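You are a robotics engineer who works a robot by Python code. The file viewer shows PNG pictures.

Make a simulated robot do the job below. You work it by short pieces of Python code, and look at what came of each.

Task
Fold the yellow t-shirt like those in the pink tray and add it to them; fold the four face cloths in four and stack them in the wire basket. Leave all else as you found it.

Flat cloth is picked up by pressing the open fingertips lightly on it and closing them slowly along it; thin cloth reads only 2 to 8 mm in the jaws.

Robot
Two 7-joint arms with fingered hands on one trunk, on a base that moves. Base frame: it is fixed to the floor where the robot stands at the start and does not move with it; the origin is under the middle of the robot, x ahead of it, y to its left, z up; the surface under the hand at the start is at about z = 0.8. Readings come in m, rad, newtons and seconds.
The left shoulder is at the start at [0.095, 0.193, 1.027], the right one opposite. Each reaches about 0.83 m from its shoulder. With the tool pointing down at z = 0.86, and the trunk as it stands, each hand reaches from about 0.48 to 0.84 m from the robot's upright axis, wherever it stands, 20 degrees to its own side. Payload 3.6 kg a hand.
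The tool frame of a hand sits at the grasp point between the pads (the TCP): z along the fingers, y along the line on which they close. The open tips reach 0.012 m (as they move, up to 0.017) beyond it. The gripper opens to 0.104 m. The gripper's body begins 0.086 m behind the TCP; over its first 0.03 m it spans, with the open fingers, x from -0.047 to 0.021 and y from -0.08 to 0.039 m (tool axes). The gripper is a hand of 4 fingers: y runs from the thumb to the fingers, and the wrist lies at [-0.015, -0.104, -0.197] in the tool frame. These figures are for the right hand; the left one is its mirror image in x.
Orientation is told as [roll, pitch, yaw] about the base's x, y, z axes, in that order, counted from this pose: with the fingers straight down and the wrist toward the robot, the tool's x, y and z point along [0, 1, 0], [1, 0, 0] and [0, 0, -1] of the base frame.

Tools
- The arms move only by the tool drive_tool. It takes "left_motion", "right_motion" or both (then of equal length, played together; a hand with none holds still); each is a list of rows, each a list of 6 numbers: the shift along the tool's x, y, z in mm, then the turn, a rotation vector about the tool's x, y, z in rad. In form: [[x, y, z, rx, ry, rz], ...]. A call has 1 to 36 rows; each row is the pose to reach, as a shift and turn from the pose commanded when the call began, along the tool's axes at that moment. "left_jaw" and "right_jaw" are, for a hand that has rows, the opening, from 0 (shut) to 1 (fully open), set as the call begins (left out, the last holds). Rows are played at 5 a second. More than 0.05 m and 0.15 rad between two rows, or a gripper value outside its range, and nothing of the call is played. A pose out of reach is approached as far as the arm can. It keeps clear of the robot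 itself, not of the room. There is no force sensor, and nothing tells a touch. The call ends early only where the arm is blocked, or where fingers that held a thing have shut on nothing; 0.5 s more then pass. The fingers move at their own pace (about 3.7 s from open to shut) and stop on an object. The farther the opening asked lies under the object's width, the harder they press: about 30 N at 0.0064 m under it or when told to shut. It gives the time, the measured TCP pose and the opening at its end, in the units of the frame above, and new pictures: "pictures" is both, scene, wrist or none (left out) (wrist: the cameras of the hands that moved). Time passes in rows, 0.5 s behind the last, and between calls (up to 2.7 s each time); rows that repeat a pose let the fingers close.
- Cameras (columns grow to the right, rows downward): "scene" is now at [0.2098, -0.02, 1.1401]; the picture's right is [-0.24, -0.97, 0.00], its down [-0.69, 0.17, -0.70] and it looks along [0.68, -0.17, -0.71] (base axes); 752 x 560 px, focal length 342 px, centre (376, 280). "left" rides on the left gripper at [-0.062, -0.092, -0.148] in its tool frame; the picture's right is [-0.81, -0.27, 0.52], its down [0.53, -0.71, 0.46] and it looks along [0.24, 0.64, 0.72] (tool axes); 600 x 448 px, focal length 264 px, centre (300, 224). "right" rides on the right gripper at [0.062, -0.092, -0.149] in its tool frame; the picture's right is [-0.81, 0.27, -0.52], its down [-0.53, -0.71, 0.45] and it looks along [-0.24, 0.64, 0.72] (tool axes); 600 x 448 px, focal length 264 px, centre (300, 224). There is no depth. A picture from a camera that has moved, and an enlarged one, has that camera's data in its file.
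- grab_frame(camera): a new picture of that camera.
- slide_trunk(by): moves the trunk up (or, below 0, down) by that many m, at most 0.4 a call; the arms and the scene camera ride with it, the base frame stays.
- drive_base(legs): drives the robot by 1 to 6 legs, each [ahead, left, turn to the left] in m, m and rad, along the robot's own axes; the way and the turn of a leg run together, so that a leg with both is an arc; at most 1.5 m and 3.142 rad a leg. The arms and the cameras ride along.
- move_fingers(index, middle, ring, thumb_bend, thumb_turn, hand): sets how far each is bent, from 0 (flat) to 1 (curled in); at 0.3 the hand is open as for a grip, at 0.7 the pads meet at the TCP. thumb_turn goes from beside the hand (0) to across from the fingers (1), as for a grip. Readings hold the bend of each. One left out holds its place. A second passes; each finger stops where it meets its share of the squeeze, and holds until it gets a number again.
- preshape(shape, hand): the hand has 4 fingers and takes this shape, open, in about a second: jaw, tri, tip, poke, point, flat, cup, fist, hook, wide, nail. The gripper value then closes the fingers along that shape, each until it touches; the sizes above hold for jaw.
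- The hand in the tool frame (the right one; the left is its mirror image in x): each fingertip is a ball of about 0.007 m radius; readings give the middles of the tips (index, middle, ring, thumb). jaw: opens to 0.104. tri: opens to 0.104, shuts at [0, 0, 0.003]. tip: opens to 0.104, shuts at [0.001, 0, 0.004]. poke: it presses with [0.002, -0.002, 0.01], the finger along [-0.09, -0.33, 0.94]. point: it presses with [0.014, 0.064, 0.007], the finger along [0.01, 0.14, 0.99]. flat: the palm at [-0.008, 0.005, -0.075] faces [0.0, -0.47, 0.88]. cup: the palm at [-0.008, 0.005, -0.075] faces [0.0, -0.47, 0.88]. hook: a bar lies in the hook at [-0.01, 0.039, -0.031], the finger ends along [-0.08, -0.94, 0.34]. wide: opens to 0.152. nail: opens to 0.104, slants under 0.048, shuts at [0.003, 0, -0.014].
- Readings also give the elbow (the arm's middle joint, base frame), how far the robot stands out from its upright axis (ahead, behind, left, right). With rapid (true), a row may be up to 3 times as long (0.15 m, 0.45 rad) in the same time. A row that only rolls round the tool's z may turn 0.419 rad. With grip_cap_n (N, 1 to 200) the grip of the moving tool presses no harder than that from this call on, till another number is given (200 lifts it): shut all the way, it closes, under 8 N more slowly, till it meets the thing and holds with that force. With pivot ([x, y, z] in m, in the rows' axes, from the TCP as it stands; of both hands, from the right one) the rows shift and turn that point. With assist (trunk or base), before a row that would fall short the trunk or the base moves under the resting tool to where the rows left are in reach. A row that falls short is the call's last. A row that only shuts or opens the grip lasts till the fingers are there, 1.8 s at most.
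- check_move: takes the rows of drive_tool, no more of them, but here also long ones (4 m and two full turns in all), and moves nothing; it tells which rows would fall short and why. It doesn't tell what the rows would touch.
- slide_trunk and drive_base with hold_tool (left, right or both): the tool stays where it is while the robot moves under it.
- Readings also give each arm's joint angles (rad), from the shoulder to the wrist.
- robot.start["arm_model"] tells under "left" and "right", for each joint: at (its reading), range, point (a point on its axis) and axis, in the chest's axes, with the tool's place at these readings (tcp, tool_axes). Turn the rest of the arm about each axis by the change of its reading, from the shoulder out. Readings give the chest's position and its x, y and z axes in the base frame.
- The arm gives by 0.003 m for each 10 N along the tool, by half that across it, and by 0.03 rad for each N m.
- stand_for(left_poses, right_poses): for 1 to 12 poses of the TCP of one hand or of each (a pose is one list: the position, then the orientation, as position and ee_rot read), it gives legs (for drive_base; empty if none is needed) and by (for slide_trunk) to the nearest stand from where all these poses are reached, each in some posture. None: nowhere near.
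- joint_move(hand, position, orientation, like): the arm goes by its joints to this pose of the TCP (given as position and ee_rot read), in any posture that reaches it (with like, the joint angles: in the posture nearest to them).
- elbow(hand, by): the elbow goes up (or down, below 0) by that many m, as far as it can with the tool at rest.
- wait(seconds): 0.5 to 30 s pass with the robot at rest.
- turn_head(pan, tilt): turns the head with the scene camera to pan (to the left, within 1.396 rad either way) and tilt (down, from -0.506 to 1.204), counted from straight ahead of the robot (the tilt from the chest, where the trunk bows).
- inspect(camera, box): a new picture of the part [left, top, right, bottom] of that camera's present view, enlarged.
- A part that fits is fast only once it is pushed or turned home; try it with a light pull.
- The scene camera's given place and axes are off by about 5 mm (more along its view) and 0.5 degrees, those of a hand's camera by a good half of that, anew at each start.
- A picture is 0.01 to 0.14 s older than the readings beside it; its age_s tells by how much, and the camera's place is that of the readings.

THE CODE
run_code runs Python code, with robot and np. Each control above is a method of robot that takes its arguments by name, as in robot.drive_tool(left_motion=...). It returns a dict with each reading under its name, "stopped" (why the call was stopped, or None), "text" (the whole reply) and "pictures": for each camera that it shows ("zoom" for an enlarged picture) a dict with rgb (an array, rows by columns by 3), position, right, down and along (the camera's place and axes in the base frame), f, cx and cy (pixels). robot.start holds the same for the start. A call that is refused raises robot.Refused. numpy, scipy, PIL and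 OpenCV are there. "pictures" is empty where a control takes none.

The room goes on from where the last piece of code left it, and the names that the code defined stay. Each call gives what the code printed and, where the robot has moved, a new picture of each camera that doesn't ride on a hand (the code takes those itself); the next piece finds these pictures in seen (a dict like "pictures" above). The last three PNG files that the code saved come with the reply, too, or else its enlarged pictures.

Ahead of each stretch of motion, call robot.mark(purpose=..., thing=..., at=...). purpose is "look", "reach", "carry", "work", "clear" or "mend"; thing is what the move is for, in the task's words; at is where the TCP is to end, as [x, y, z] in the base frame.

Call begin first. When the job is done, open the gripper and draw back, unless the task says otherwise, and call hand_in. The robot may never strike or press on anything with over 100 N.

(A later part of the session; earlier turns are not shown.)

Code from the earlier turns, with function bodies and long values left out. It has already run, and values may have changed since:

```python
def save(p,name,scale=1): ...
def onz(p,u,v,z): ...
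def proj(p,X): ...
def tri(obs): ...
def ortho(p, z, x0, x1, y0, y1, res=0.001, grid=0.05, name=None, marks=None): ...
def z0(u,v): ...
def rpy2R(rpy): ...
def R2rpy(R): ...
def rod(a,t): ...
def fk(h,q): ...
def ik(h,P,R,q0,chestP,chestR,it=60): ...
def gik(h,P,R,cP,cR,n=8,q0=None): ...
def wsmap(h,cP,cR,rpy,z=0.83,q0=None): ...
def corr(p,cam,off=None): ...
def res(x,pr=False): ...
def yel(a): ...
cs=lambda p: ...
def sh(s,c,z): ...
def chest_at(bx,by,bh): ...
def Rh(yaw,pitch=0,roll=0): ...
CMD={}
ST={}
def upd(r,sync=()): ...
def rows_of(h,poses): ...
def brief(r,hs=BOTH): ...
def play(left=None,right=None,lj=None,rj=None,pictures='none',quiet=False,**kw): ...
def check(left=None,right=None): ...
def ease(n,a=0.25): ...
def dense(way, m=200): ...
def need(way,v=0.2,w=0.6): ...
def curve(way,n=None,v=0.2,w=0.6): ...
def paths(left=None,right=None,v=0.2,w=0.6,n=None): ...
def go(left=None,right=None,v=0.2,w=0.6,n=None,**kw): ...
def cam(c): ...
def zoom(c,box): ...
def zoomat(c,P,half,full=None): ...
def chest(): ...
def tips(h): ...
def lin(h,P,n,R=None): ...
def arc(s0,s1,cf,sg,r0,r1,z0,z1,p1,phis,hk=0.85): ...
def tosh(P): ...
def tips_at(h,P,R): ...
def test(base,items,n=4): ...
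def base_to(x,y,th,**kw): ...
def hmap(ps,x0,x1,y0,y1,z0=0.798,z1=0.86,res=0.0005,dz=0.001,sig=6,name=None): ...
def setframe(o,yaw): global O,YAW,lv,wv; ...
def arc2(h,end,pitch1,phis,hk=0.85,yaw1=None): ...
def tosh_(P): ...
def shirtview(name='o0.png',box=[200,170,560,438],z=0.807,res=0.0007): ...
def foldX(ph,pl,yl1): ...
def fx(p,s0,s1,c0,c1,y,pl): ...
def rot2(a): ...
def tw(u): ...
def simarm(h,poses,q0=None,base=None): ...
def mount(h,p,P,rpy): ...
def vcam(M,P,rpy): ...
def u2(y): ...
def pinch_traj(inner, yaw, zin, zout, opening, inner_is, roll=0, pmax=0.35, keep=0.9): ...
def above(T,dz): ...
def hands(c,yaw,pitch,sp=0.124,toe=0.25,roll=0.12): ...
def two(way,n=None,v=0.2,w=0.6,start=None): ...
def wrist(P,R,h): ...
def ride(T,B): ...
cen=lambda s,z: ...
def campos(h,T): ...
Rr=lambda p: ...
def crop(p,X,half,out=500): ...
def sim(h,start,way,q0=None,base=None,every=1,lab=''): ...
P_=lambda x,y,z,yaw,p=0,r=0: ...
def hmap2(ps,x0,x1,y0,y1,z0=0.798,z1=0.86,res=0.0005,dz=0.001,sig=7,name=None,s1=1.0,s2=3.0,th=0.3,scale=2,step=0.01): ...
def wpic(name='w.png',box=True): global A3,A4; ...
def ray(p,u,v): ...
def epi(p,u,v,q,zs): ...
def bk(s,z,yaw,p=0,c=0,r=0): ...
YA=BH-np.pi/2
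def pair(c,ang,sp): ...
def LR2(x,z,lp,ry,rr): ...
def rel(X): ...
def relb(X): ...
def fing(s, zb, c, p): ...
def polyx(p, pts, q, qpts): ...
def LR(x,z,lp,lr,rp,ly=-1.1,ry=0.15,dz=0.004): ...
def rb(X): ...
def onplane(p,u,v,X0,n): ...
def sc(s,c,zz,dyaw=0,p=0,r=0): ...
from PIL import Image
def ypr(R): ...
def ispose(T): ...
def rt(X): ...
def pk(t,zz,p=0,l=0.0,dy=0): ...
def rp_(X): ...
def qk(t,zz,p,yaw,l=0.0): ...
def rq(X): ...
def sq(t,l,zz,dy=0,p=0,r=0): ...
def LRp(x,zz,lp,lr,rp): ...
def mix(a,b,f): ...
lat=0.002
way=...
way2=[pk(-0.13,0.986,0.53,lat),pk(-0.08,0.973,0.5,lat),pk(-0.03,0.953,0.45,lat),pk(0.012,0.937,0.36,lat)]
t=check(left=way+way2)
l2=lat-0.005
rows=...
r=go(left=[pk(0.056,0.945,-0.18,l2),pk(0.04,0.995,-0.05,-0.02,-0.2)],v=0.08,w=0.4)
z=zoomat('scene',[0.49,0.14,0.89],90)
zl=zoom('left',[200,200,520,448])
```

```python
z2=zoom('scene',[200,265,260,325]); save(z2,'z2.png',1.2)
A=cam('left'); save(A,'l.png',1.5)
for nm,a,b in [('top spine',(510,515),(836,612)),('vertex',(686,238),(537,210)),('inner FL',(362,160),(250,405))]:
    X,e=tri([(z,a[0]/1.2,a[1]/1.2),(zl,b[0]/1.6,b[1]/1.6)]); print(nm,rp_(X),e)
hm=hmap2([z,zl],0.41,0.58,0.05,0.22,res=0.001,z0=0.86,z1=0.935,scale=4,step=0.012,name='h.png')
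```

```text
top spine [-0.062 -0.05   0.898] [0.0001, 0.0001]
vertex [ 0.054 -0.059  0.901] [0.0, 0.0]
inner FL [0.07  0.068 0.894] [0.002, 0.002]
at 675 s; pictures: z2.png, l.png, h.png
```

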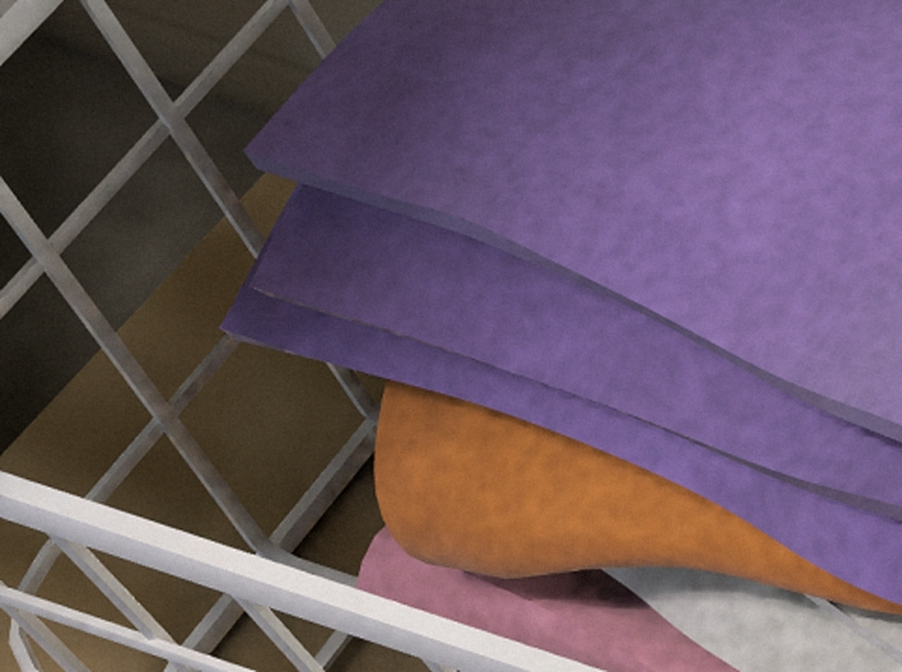

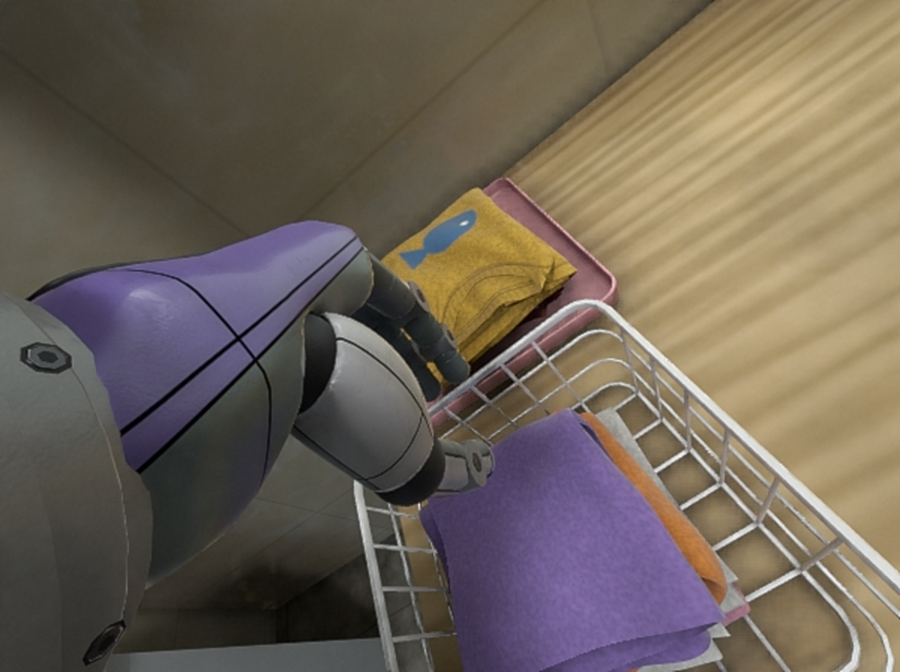

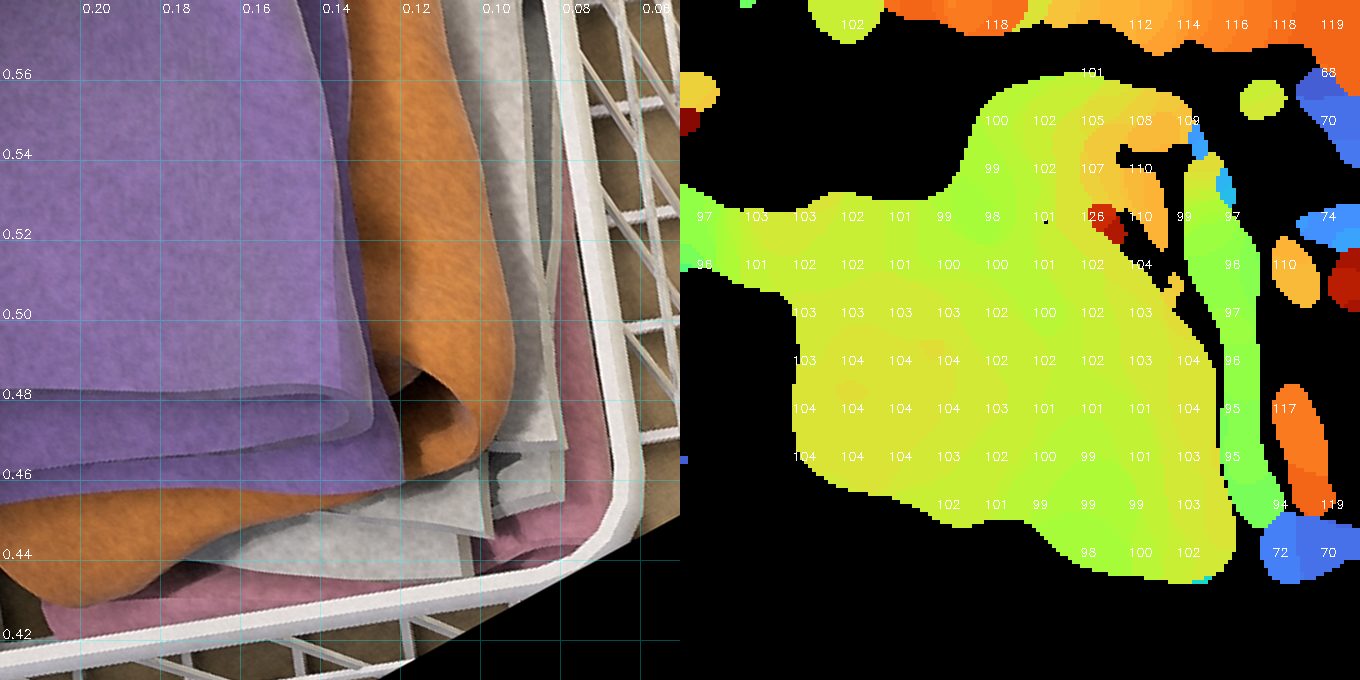

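```python
LRest=P_(0.41,0.11,1.09,-0.05,0.12,0)
t=check(left=[LRest]); assert 'short' not in t
robot.mark(purpose='clear',thing='purple face cloth',at=[float(v) for v in LRest[0]])
pl=paths(left=[P_(0.48,0.12,1.05,0.0,0.03),LRest],v=0.09)
print(len(pl['left']))
r=play(left=pl['left'],lj=0.8)
z=zoomat('scene',[0.49,0.14,0.87],85); save(z,'z.png',1.3)
zs=zoomat('scene',[0.79,0.15,0.85],75); save(zs,'zs.png',1.3)
A=cam('left'); save(A,'l.png',1.6)
```

```text
check: every row is in reach
left fingertips at the last pose, as now bent (base frame): [[0.43, 0.103, 1.084], [0.43, 0.12, 1.084], [0.433, 0.136, 1.088], [0.386, 0.111, 1.091]]
11
left [0.4095, 0.1095, 1.0908] [0.003, 0.117, -0.049] w 0.0835 err mm [-0.5 -0.5  0.8] q [2.51, 1.75, -1.53, 2.4, 1.61, -1.53, 0.56] el [0.107, 0.267, 1.178]
["left joints allow a turn about the tool's z of: [3.316, -0.873]"]
at 678 s; pictures: scene, z.png, zs.png, l.png
```

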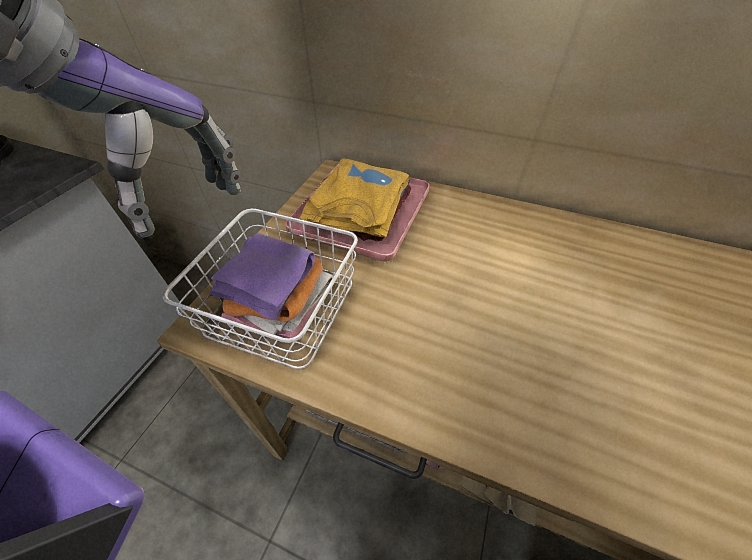

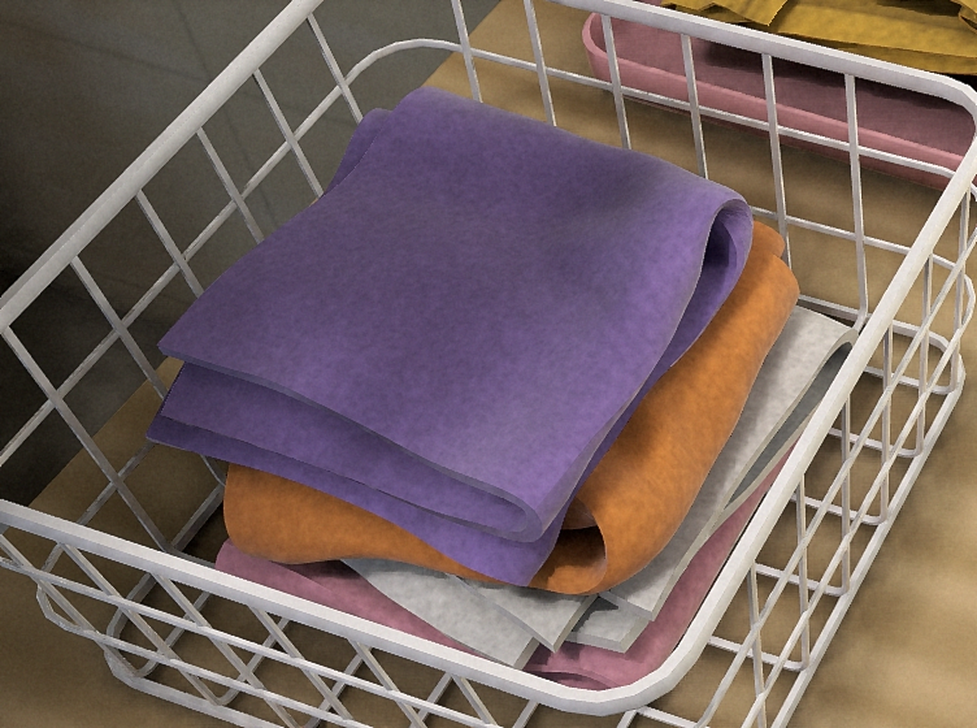

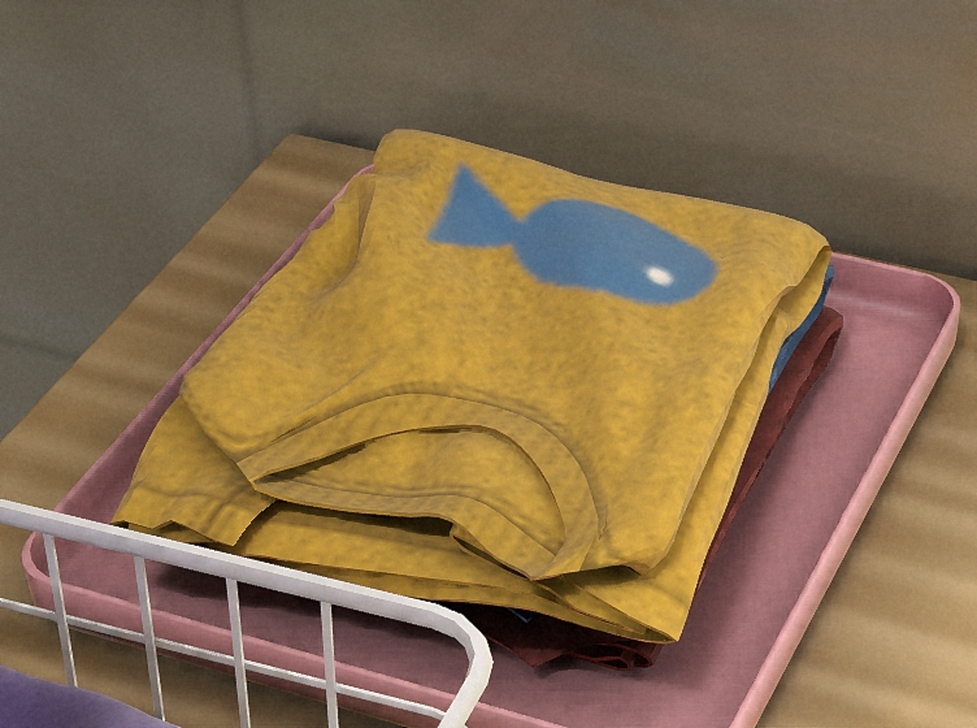

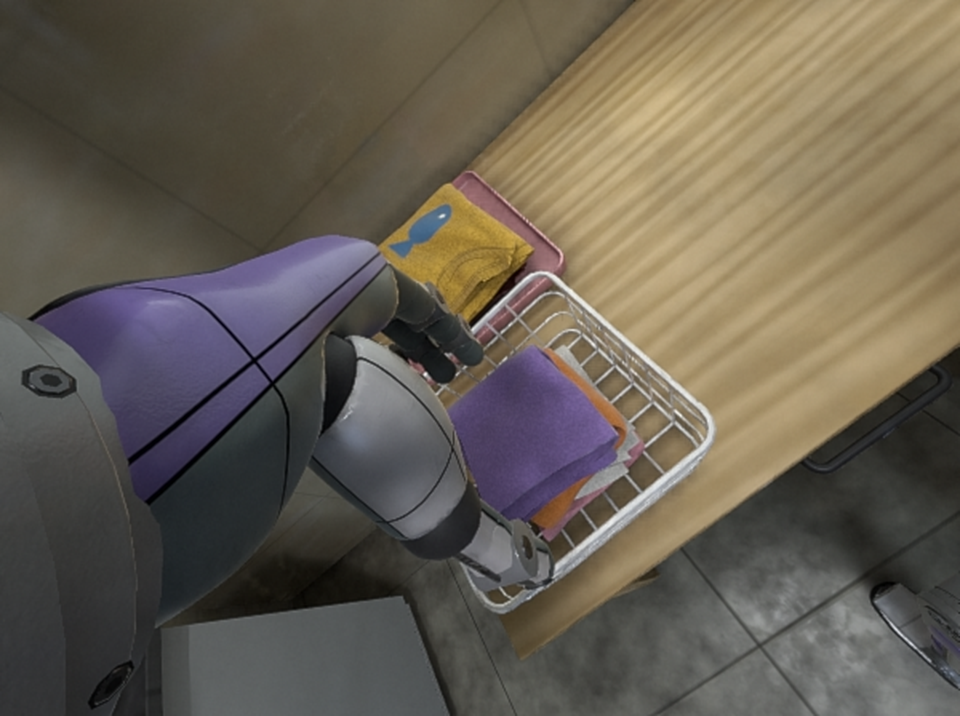

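```python
z2=zoom('scene',[255,275,315,335]); save(z2,'z2.png',1.2)
zl=zoom('left',[290,220,420,350]); save(zl,'zl.png',1.6)
p=cam('scene')
for nm,(u,v) in dict(NL=(166,294),NR=(296,339),FR=(356,236),FL=(249,211)).items():
    print(nm,rb(onz(p,u,v,0.908)))
```

```text
NL [-0.102 -0.103  0.908]
NR [ 0.113 -0.103  0.908]
FR [0.109 0.11  0.908]
FL [-0.1    0.103  0.908]
at 678 s; pictures: z2.png, zl.png
```

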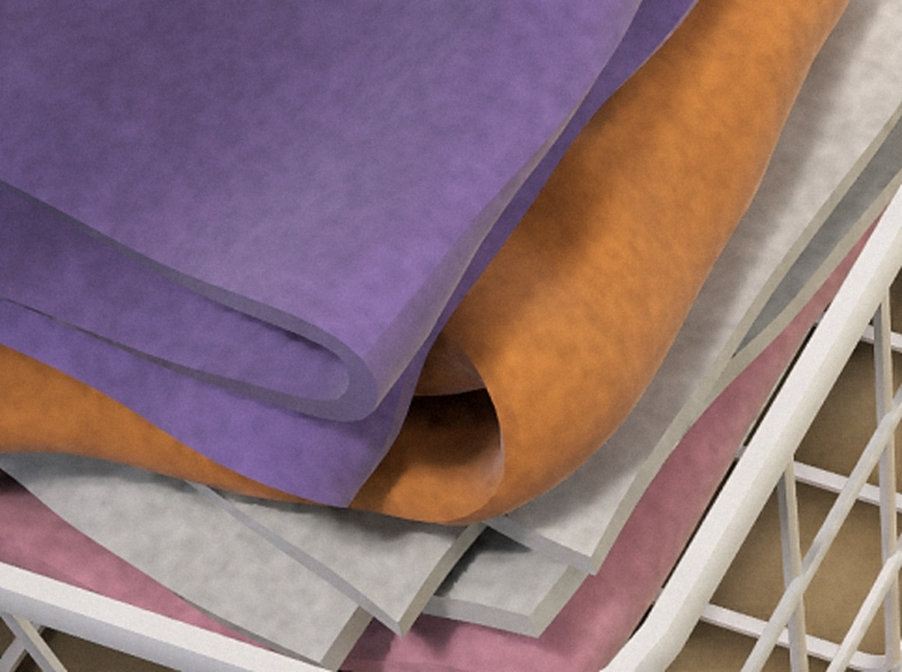

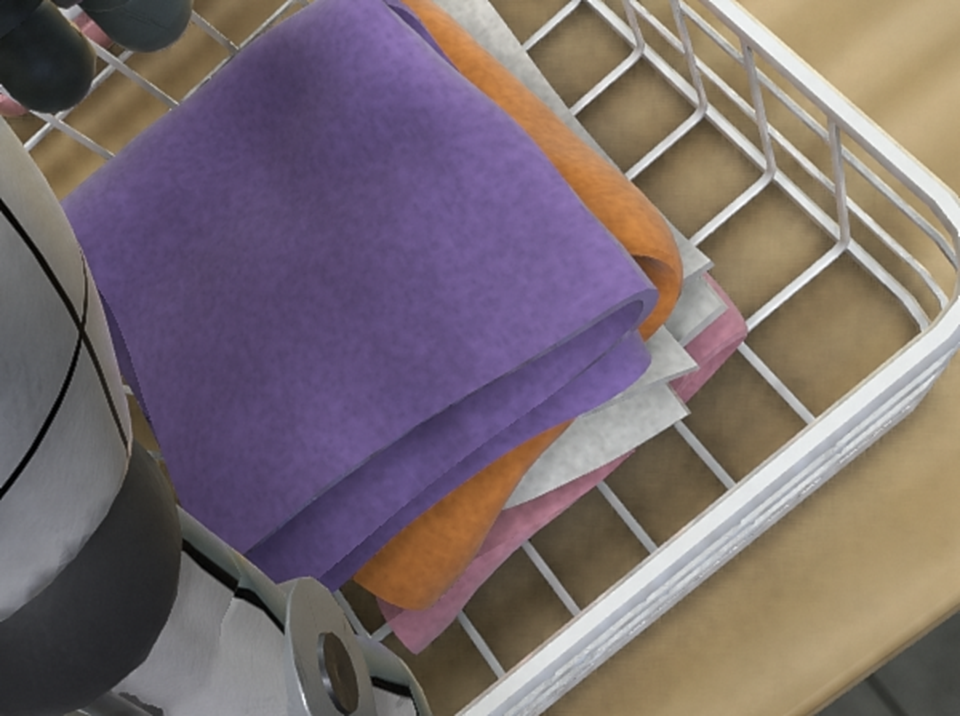

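```python
A=cam('left')
for zz in (0.8,0.9,1.0): print(zz,np.round(onz(p,103,167,zz),3),np.round(onz(p,0,222,zz),3),np.round(onz(p,0,141,zz),3))
print('floor',np.round(onz(p,80,440,0.0),3),np.round(onz(p,160,350,0.0),3), np.round(onz(A,450/1.6,710/1.6,0.0),3),np.round(onz(A,405/1.6,597/1.6,0.1),3))
TV=P_(0.52,0.33,0.905,-0.72,-0.45)
P0,R0=TV
campos_=P0+R0@np.array([-0.062,-0.092,-0.148]); print('cam',np.round(campos_,3))
pv=dict(position=campos_,right=R0@np.array([-0.81,-0.27,0.52]),down=R0@np.array([0.53,-0.71,0.46]),along=R0@np.array([0.24,0.64,0.72]),f=264,cx=300,cy=224)
for X in [bk(-0.05,0.875,YA,0,-0.07)[0],bk(-0.065,0.875,YA,0,0.05)[0]]: print(np.round(proj(pv,X)[:2]))
wayV=[P_(0.46,0.28,1.03,-0.45,-0.15),TV]
sim('left',CMD['left'],wayV,every=3)
t=check(left=wayV)
```

```text
0.8 [0.631 0.853 0.8  ] [0.376 0.844 0.8  ] [0.574 1.253 0.8  ]
0.9 [0.555 0.644 0.9  ] [0.351 0.637 0.9  ] [0.51  0.964 0.9  ]
1.0 [0.48  0.436 1.   ] [0.327 0.43  1.   ] [0.446 0.676 1.   ]
floor [0.065 0.914 0.   ] [0.447 0.965 0.   ] [0.311 0.935 0.   ] [0.605 0.91  0.1  ]
cam [0.368 0.38  0.998]
[557. 151.]
[385. 200.]
 l [0.46 0.28 1.03] [ 0.   -0.15 -0.45] maxerr 0.0005 q [ 2.52  1.87 -1.84  1.69  1.96 -1.16 -0.73] el [0.078 0.26  1.151] minelz 1.150
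 l [0.52  0.33  0.905] [ 0.   -0.45 -0.72] maxerr 0.0464 q [ 2.62  1.63 -2.54  1.19  2.83 -1.02 -1.74] el [0.143 0.269 1.168] minelz 1.151
check: every row is in reach
left fingertips at the last pose, as now bent (base frame): [[0.549, 0.296, 0.923], [0.561, 0.308, 0.924], [0.571, 0.321, 0.926], [0.487, 0.358, 0.882]]
at 678 s; pictures: scene
```

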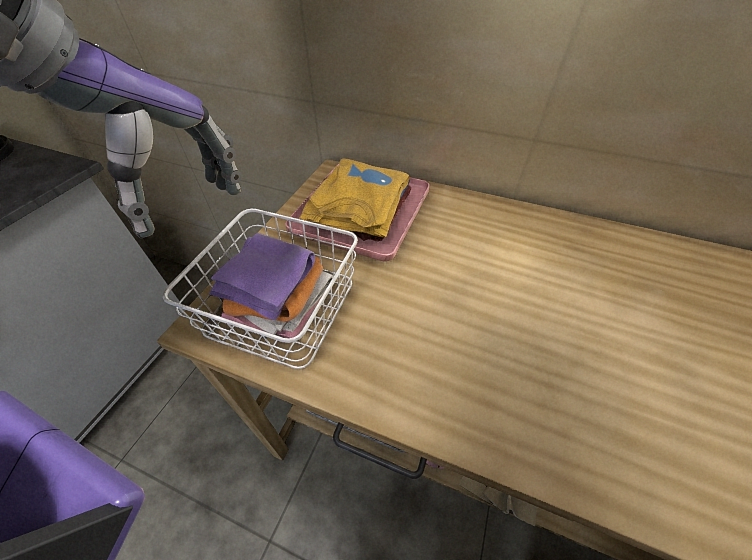

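```python
TV=P_(0.51,0.335,0.925,-0.65,-0.4)
wayV=[P_(0.455,0.27,1.04,-0.4,-0.12),TV]
t=check(left=wayV); assert 'short' not in t
robot.mark(purpose='look',thing='face cloths in the wire basket',at=[float(v) for v in TV[0]])
r=go(left=wayV,v=0.16)
A=cam('left'); save(A,'l.png',1.3)
zl=zoom('left',[350,90,600,277]); save(zl,'zl.png',1.8)
```

```text
check: every row is in reach
left fingertips at the last pose, as now bent (base frame): [[0.542, 0.302, 0.941], [0.553, 0.315, 0.941], [0.562, 0.329, 0.944], [0.474, 0.361, 0.904]]
left [0.509, 0.3348, 0.9255] [0.0, -0.4, -0.651] w 0.0835 err mm [-1.  -0.2  0.5] q [1.05, 1.47, -0.94, 0.94, 2.84, -1.16, -1.73] el [0.176, 0.267, 1.156]
["left joints allow a turn about the tool's z of: [0.349, 0.0]"]
at 683 s; pictures: scene, l.png, zl.png
```

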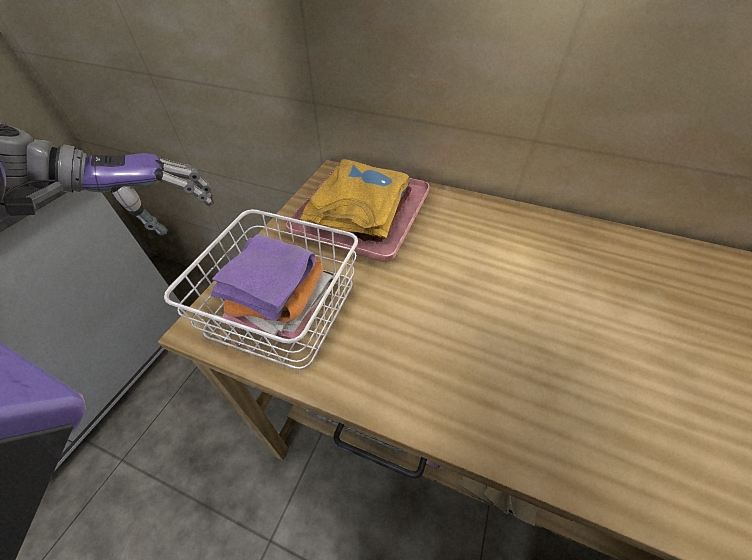

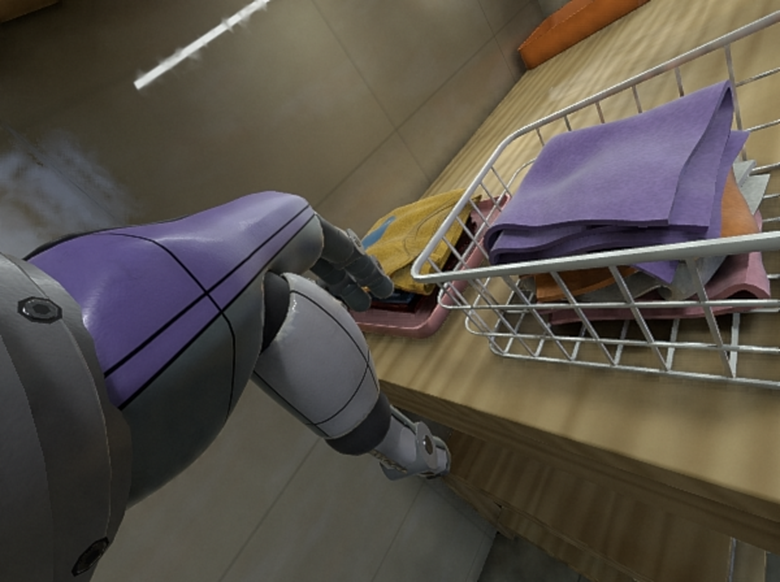

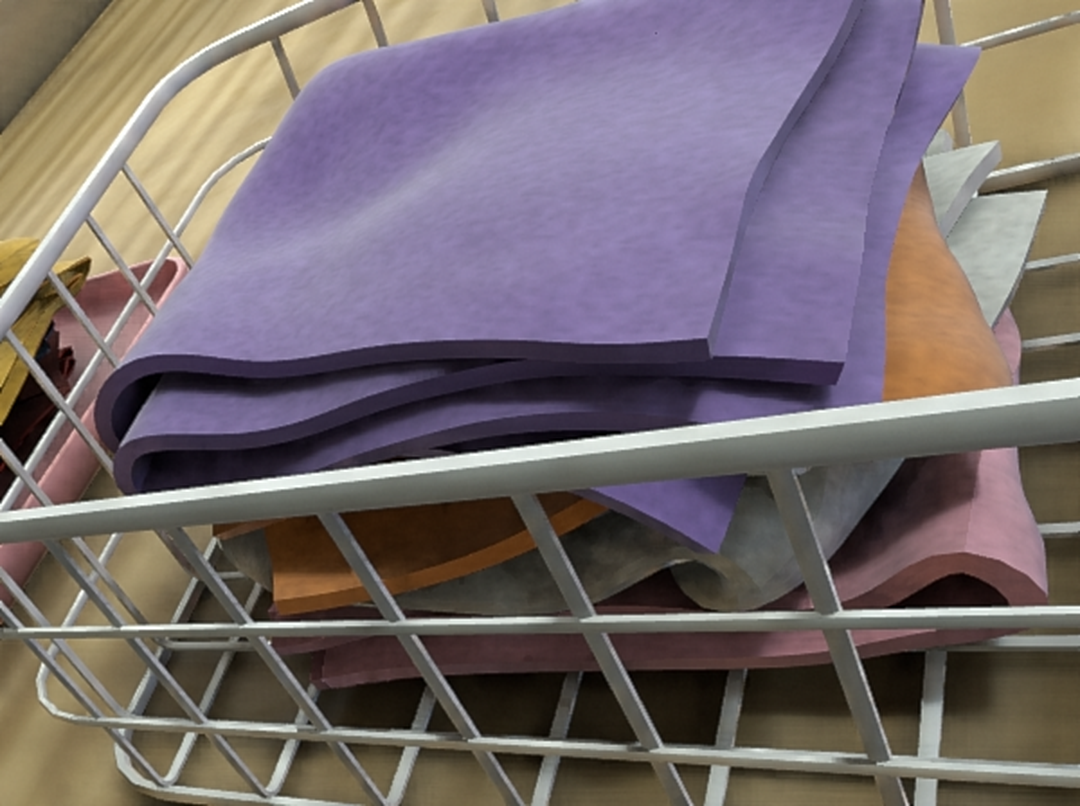

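```python
zlA=zl
TV2=P_(0.50,0.33,0.872,-0.58,-0.42)
t=check(left=[TV2]); assert 'short' not in t
robot.mark(purpose='look',thing='face cloths in the wire basket',at=[float(v) for v in TV2[0]])
r=go(left=[TV2],v=0.1)
A=cam('left'); save(A,'l.png',1.3)
c_=proj(A,bk(-0.06,0.875,YA,0,-0.015)[0]); print(c_)
u0=min(350,int(c_[0])-125); v0=max(0,int(c_[1])-94)
zl=zoom('left',[u0,v0,u0+250,v0+187]); save(zl,'zl.png',1.8)
```

```text
check: every row is in reach
left fingertips at the last pose, as now bent (base frame): [[0.534, 0.3, 0.889], [0.544, 0.314, 0.889], [0.552, 0.328, 0.892], [0.463, 0.354, 0.85]]
left [0.4994, 0.3294, 0.8729] [-0.002, -0.422, -0.581] w 0.0835 err mm [-0.6 -0.6  0.9] q [0.56, 1.4, -0.52, 0.97, 2.88, -1.06, -1.81] el [0.163, 0.263, 1.128]
["left joints allow a turn about the tool's z of: [0.524, 0.0]"]
[439.00792239 144.1878142 ]
at 684 s; pictures: scene, l.png, zl.png
```

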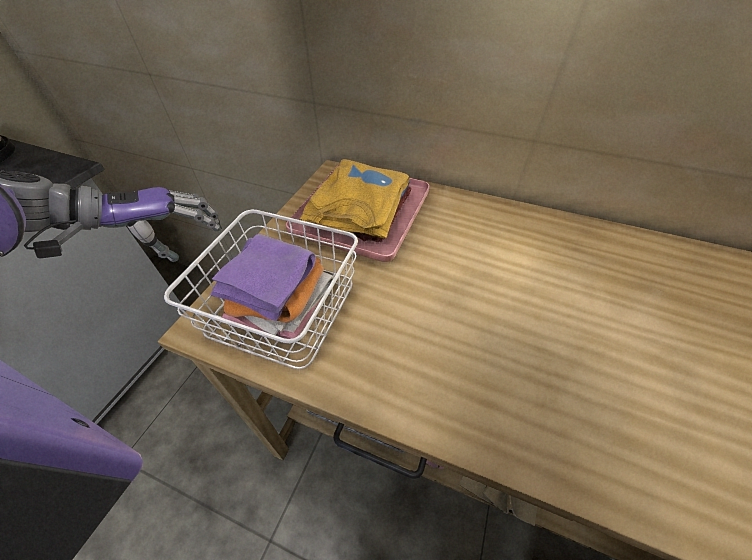

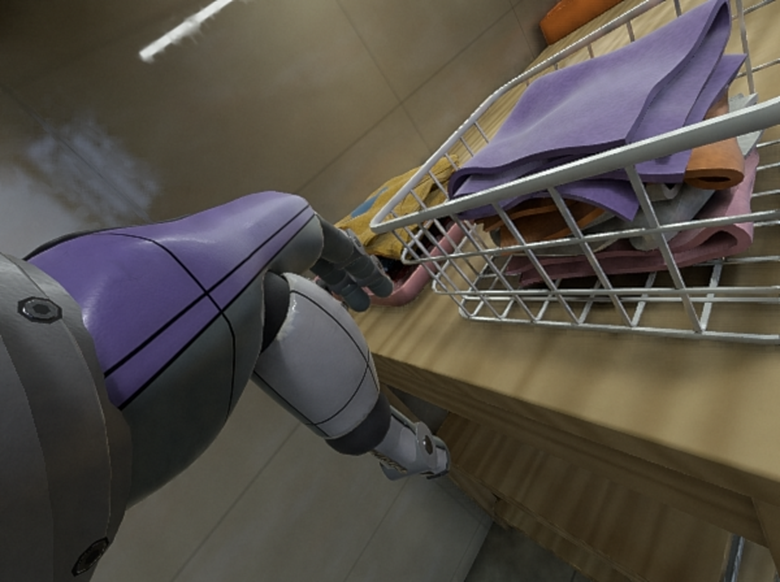

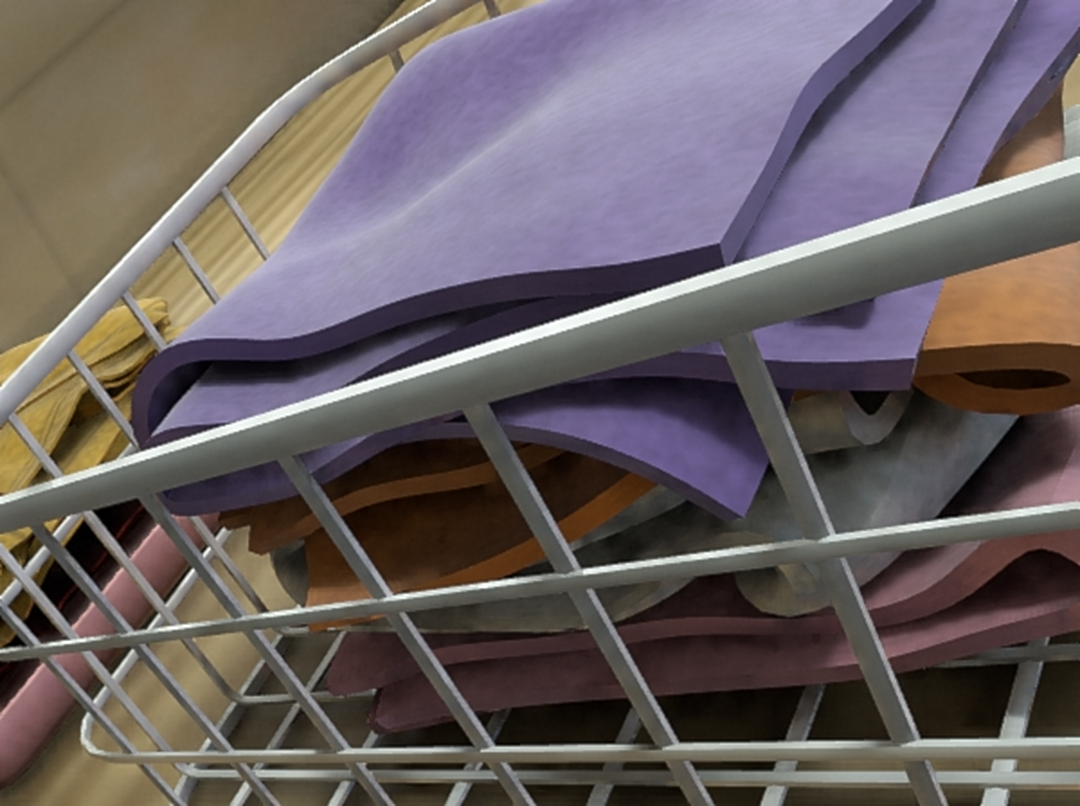

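```python
for nm,a,b in [('purple L1',(710,340),(720,245)),('purple L4',(720,550),(742,516)),('orange bottom',(276,612),(312,628)),('orange L2',(214,530),(221,522))]:
    X,e=tri([(zlA,a[0]/1.8,a[1]/1.8),(zl,b[0]/1.8,b[1]/1.8)]); print(nm,rp_(X),rb(X),e)
X,e=tri([(zlA,843/1.8,365/1.8),(z,161/1.3,415/1.3)]); print('purple L2',rp_(X),e)
X,e=tri([(zl,912/1.8,365/1.8),(z,147/1.3,438/1.3)]); print('purple L3',rp_(X),e)
Xa=bk(-0.05,0.88,YA,0,-0.075)[0]; Xb=bk(-0.064,0.88,YA,0,0.041)[0]
d=Xb-Xa; n=np.array([-d[1],d[0],0]); n/=np.linalg.norm(n)
for (u,v) in [(255,545),(370,495),(480,470),(555,452),(1075,370)]:
    print((u,v),rp_(onplane(zl,u/1.8,v/1.8,Xa,n)))
z4=zoom('left',[400,100,520,190]); 
im=np.clip((np.array(z4['rgb'])/255.)**0.6*255,0,255).astype('uint8'); Image.fromarray(im).resize((1080,806)).save('z4.png')
```

```text
purple L1 [-0.035  0.078  0.897] [-0.071 -0.05   0.897] [0.0001, 0.0001]
purple L4 [-0.029  0.085  0.86 ] [-0.078 -0.045  0.86 ] [0.0004, 0.0004]
orange bottom [0.051 0.076 0.848] [-0.078  0.035  0.848] [0.0004, 0.0004]
orange L2 [0.046 0.088 0.884] [-0.089  0.029  0.884] [0.0001, 0.0001]
purple L2 [-0.047  0.072  0.884] [0.0006, 0.0006]
purple L3 [-0.049  0.079  0.874] [0.0005, 0.0005]
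(255, 545) [0.063 0.062 0.862]
(370, 495) [0.035 0.061 0.866]
(480, 470) [0.014 0.061 0.865]
(555, 452) [0.001 0.061 0.865]
(1075, 370) [-0.061  0.059  0.856]
at 684 s; pictures: z4.png
```

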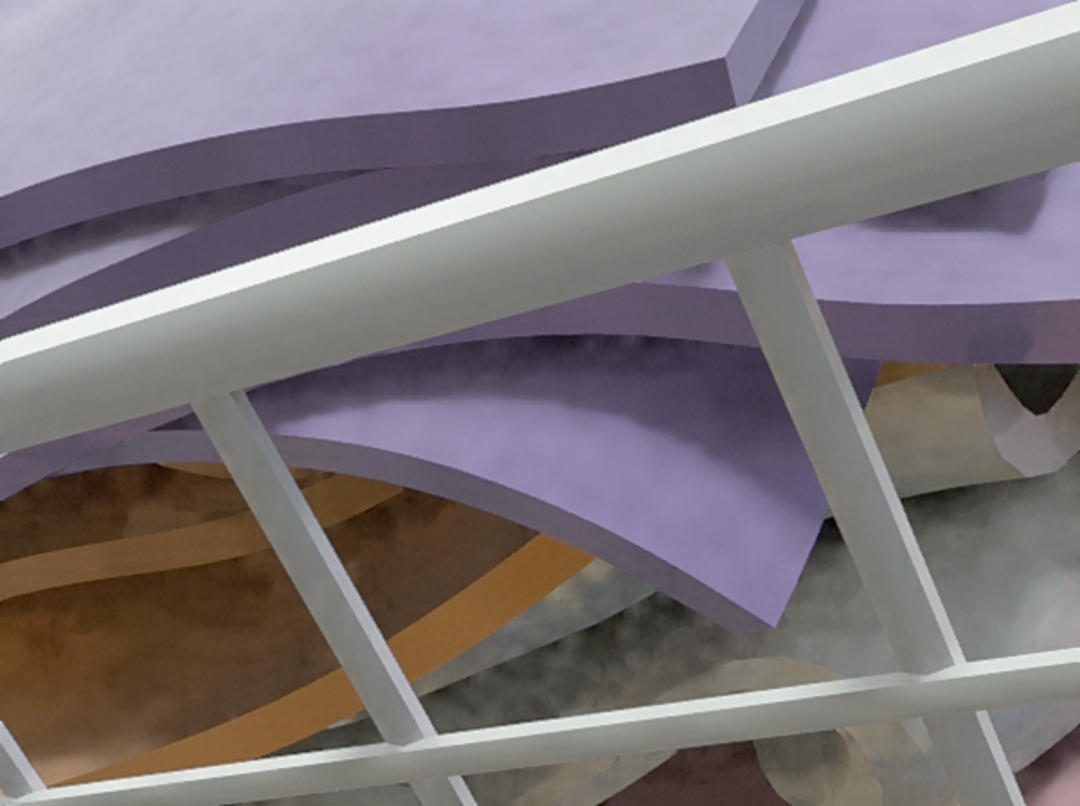

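```python
LRest=P_(0.43,0.29,1.06,-0.35,-0.1,0)
wayR=[P_(0.48,0.325,0.96,-0.5,-0.3),LRest]
t=check(left=wayR); assert 'short' not in t
robot.mark(purpose='clear',thing='face cloths in the wire basket',at=[float(v) for v in LRest[0]])
r=go(left=wayR,v=0.16)
z=zoomat('scene',[0.62,0.14,0.87],150); save(z,'z.png',1.3)
print(ST['left_width'],ST['right_width'],ST['left_position'],ST['right_position'])
```

```text
check: every row is in reach
left fingertips at the last pose, as now bent (base frame): [[0.472, 0.268, 1.062], [0.479, 0.283, 1.062], [0.484, 0.299, 1.065], [0.384, 0.306, 1.053]]
left [0.4285, 0.2896, 1.0612] [-0.002, -0.101, -0.349] w 0.0835 err mm [-1.5 -0.4  1.2] q [-0.57, 1.21, 1.42, 1.75, 1.84, -1.32, -0.56] el [0.063, 0.255, 1.143]
["left joints allow a turn about the tool's z of: [2.443, -2.094]"]
0.0835 0.0858 [0.4285, 0.2896, 1.0612] [0.4996, -0.529, 1.0004]
at 687 s; pictures: scene, z.png
```

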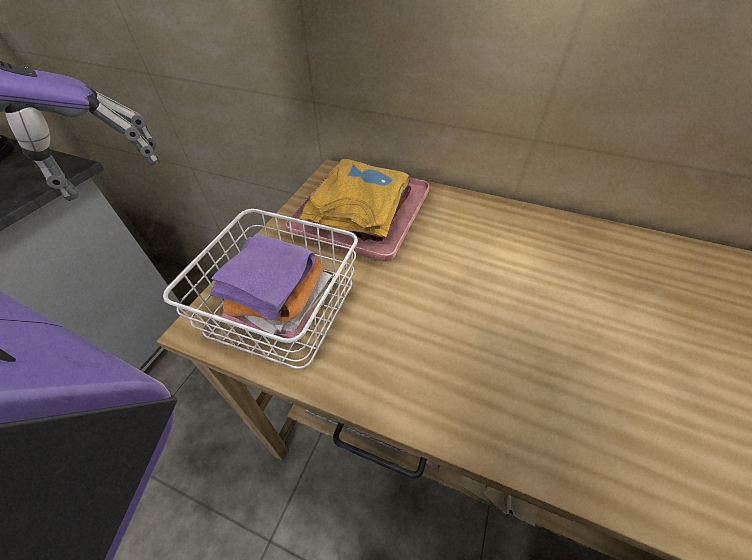

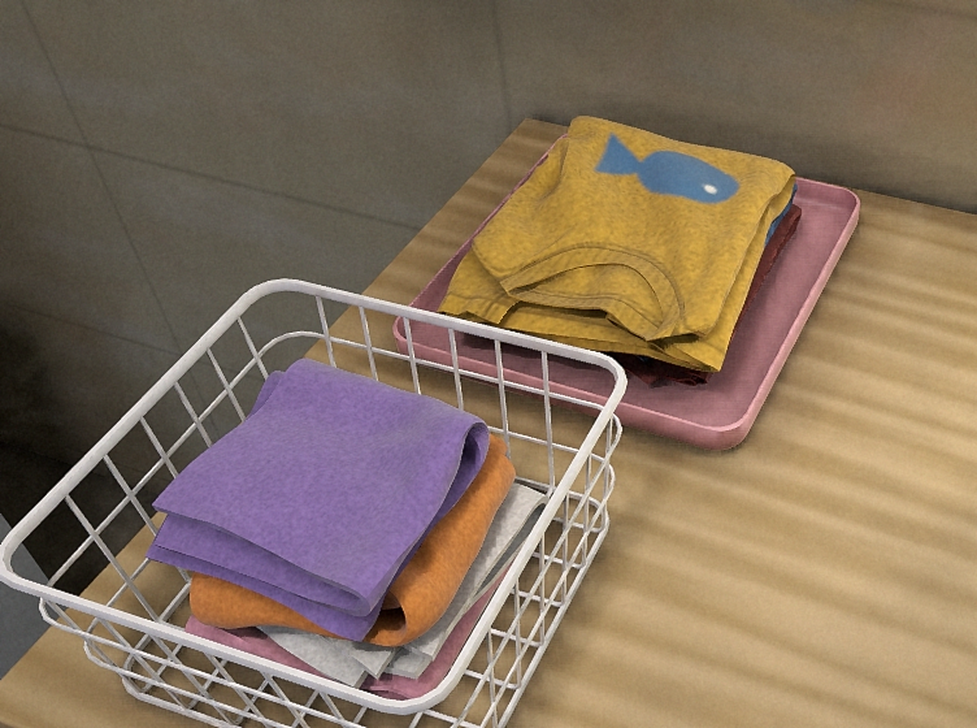

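Request:
hand_in()

```text
Handed in.
```

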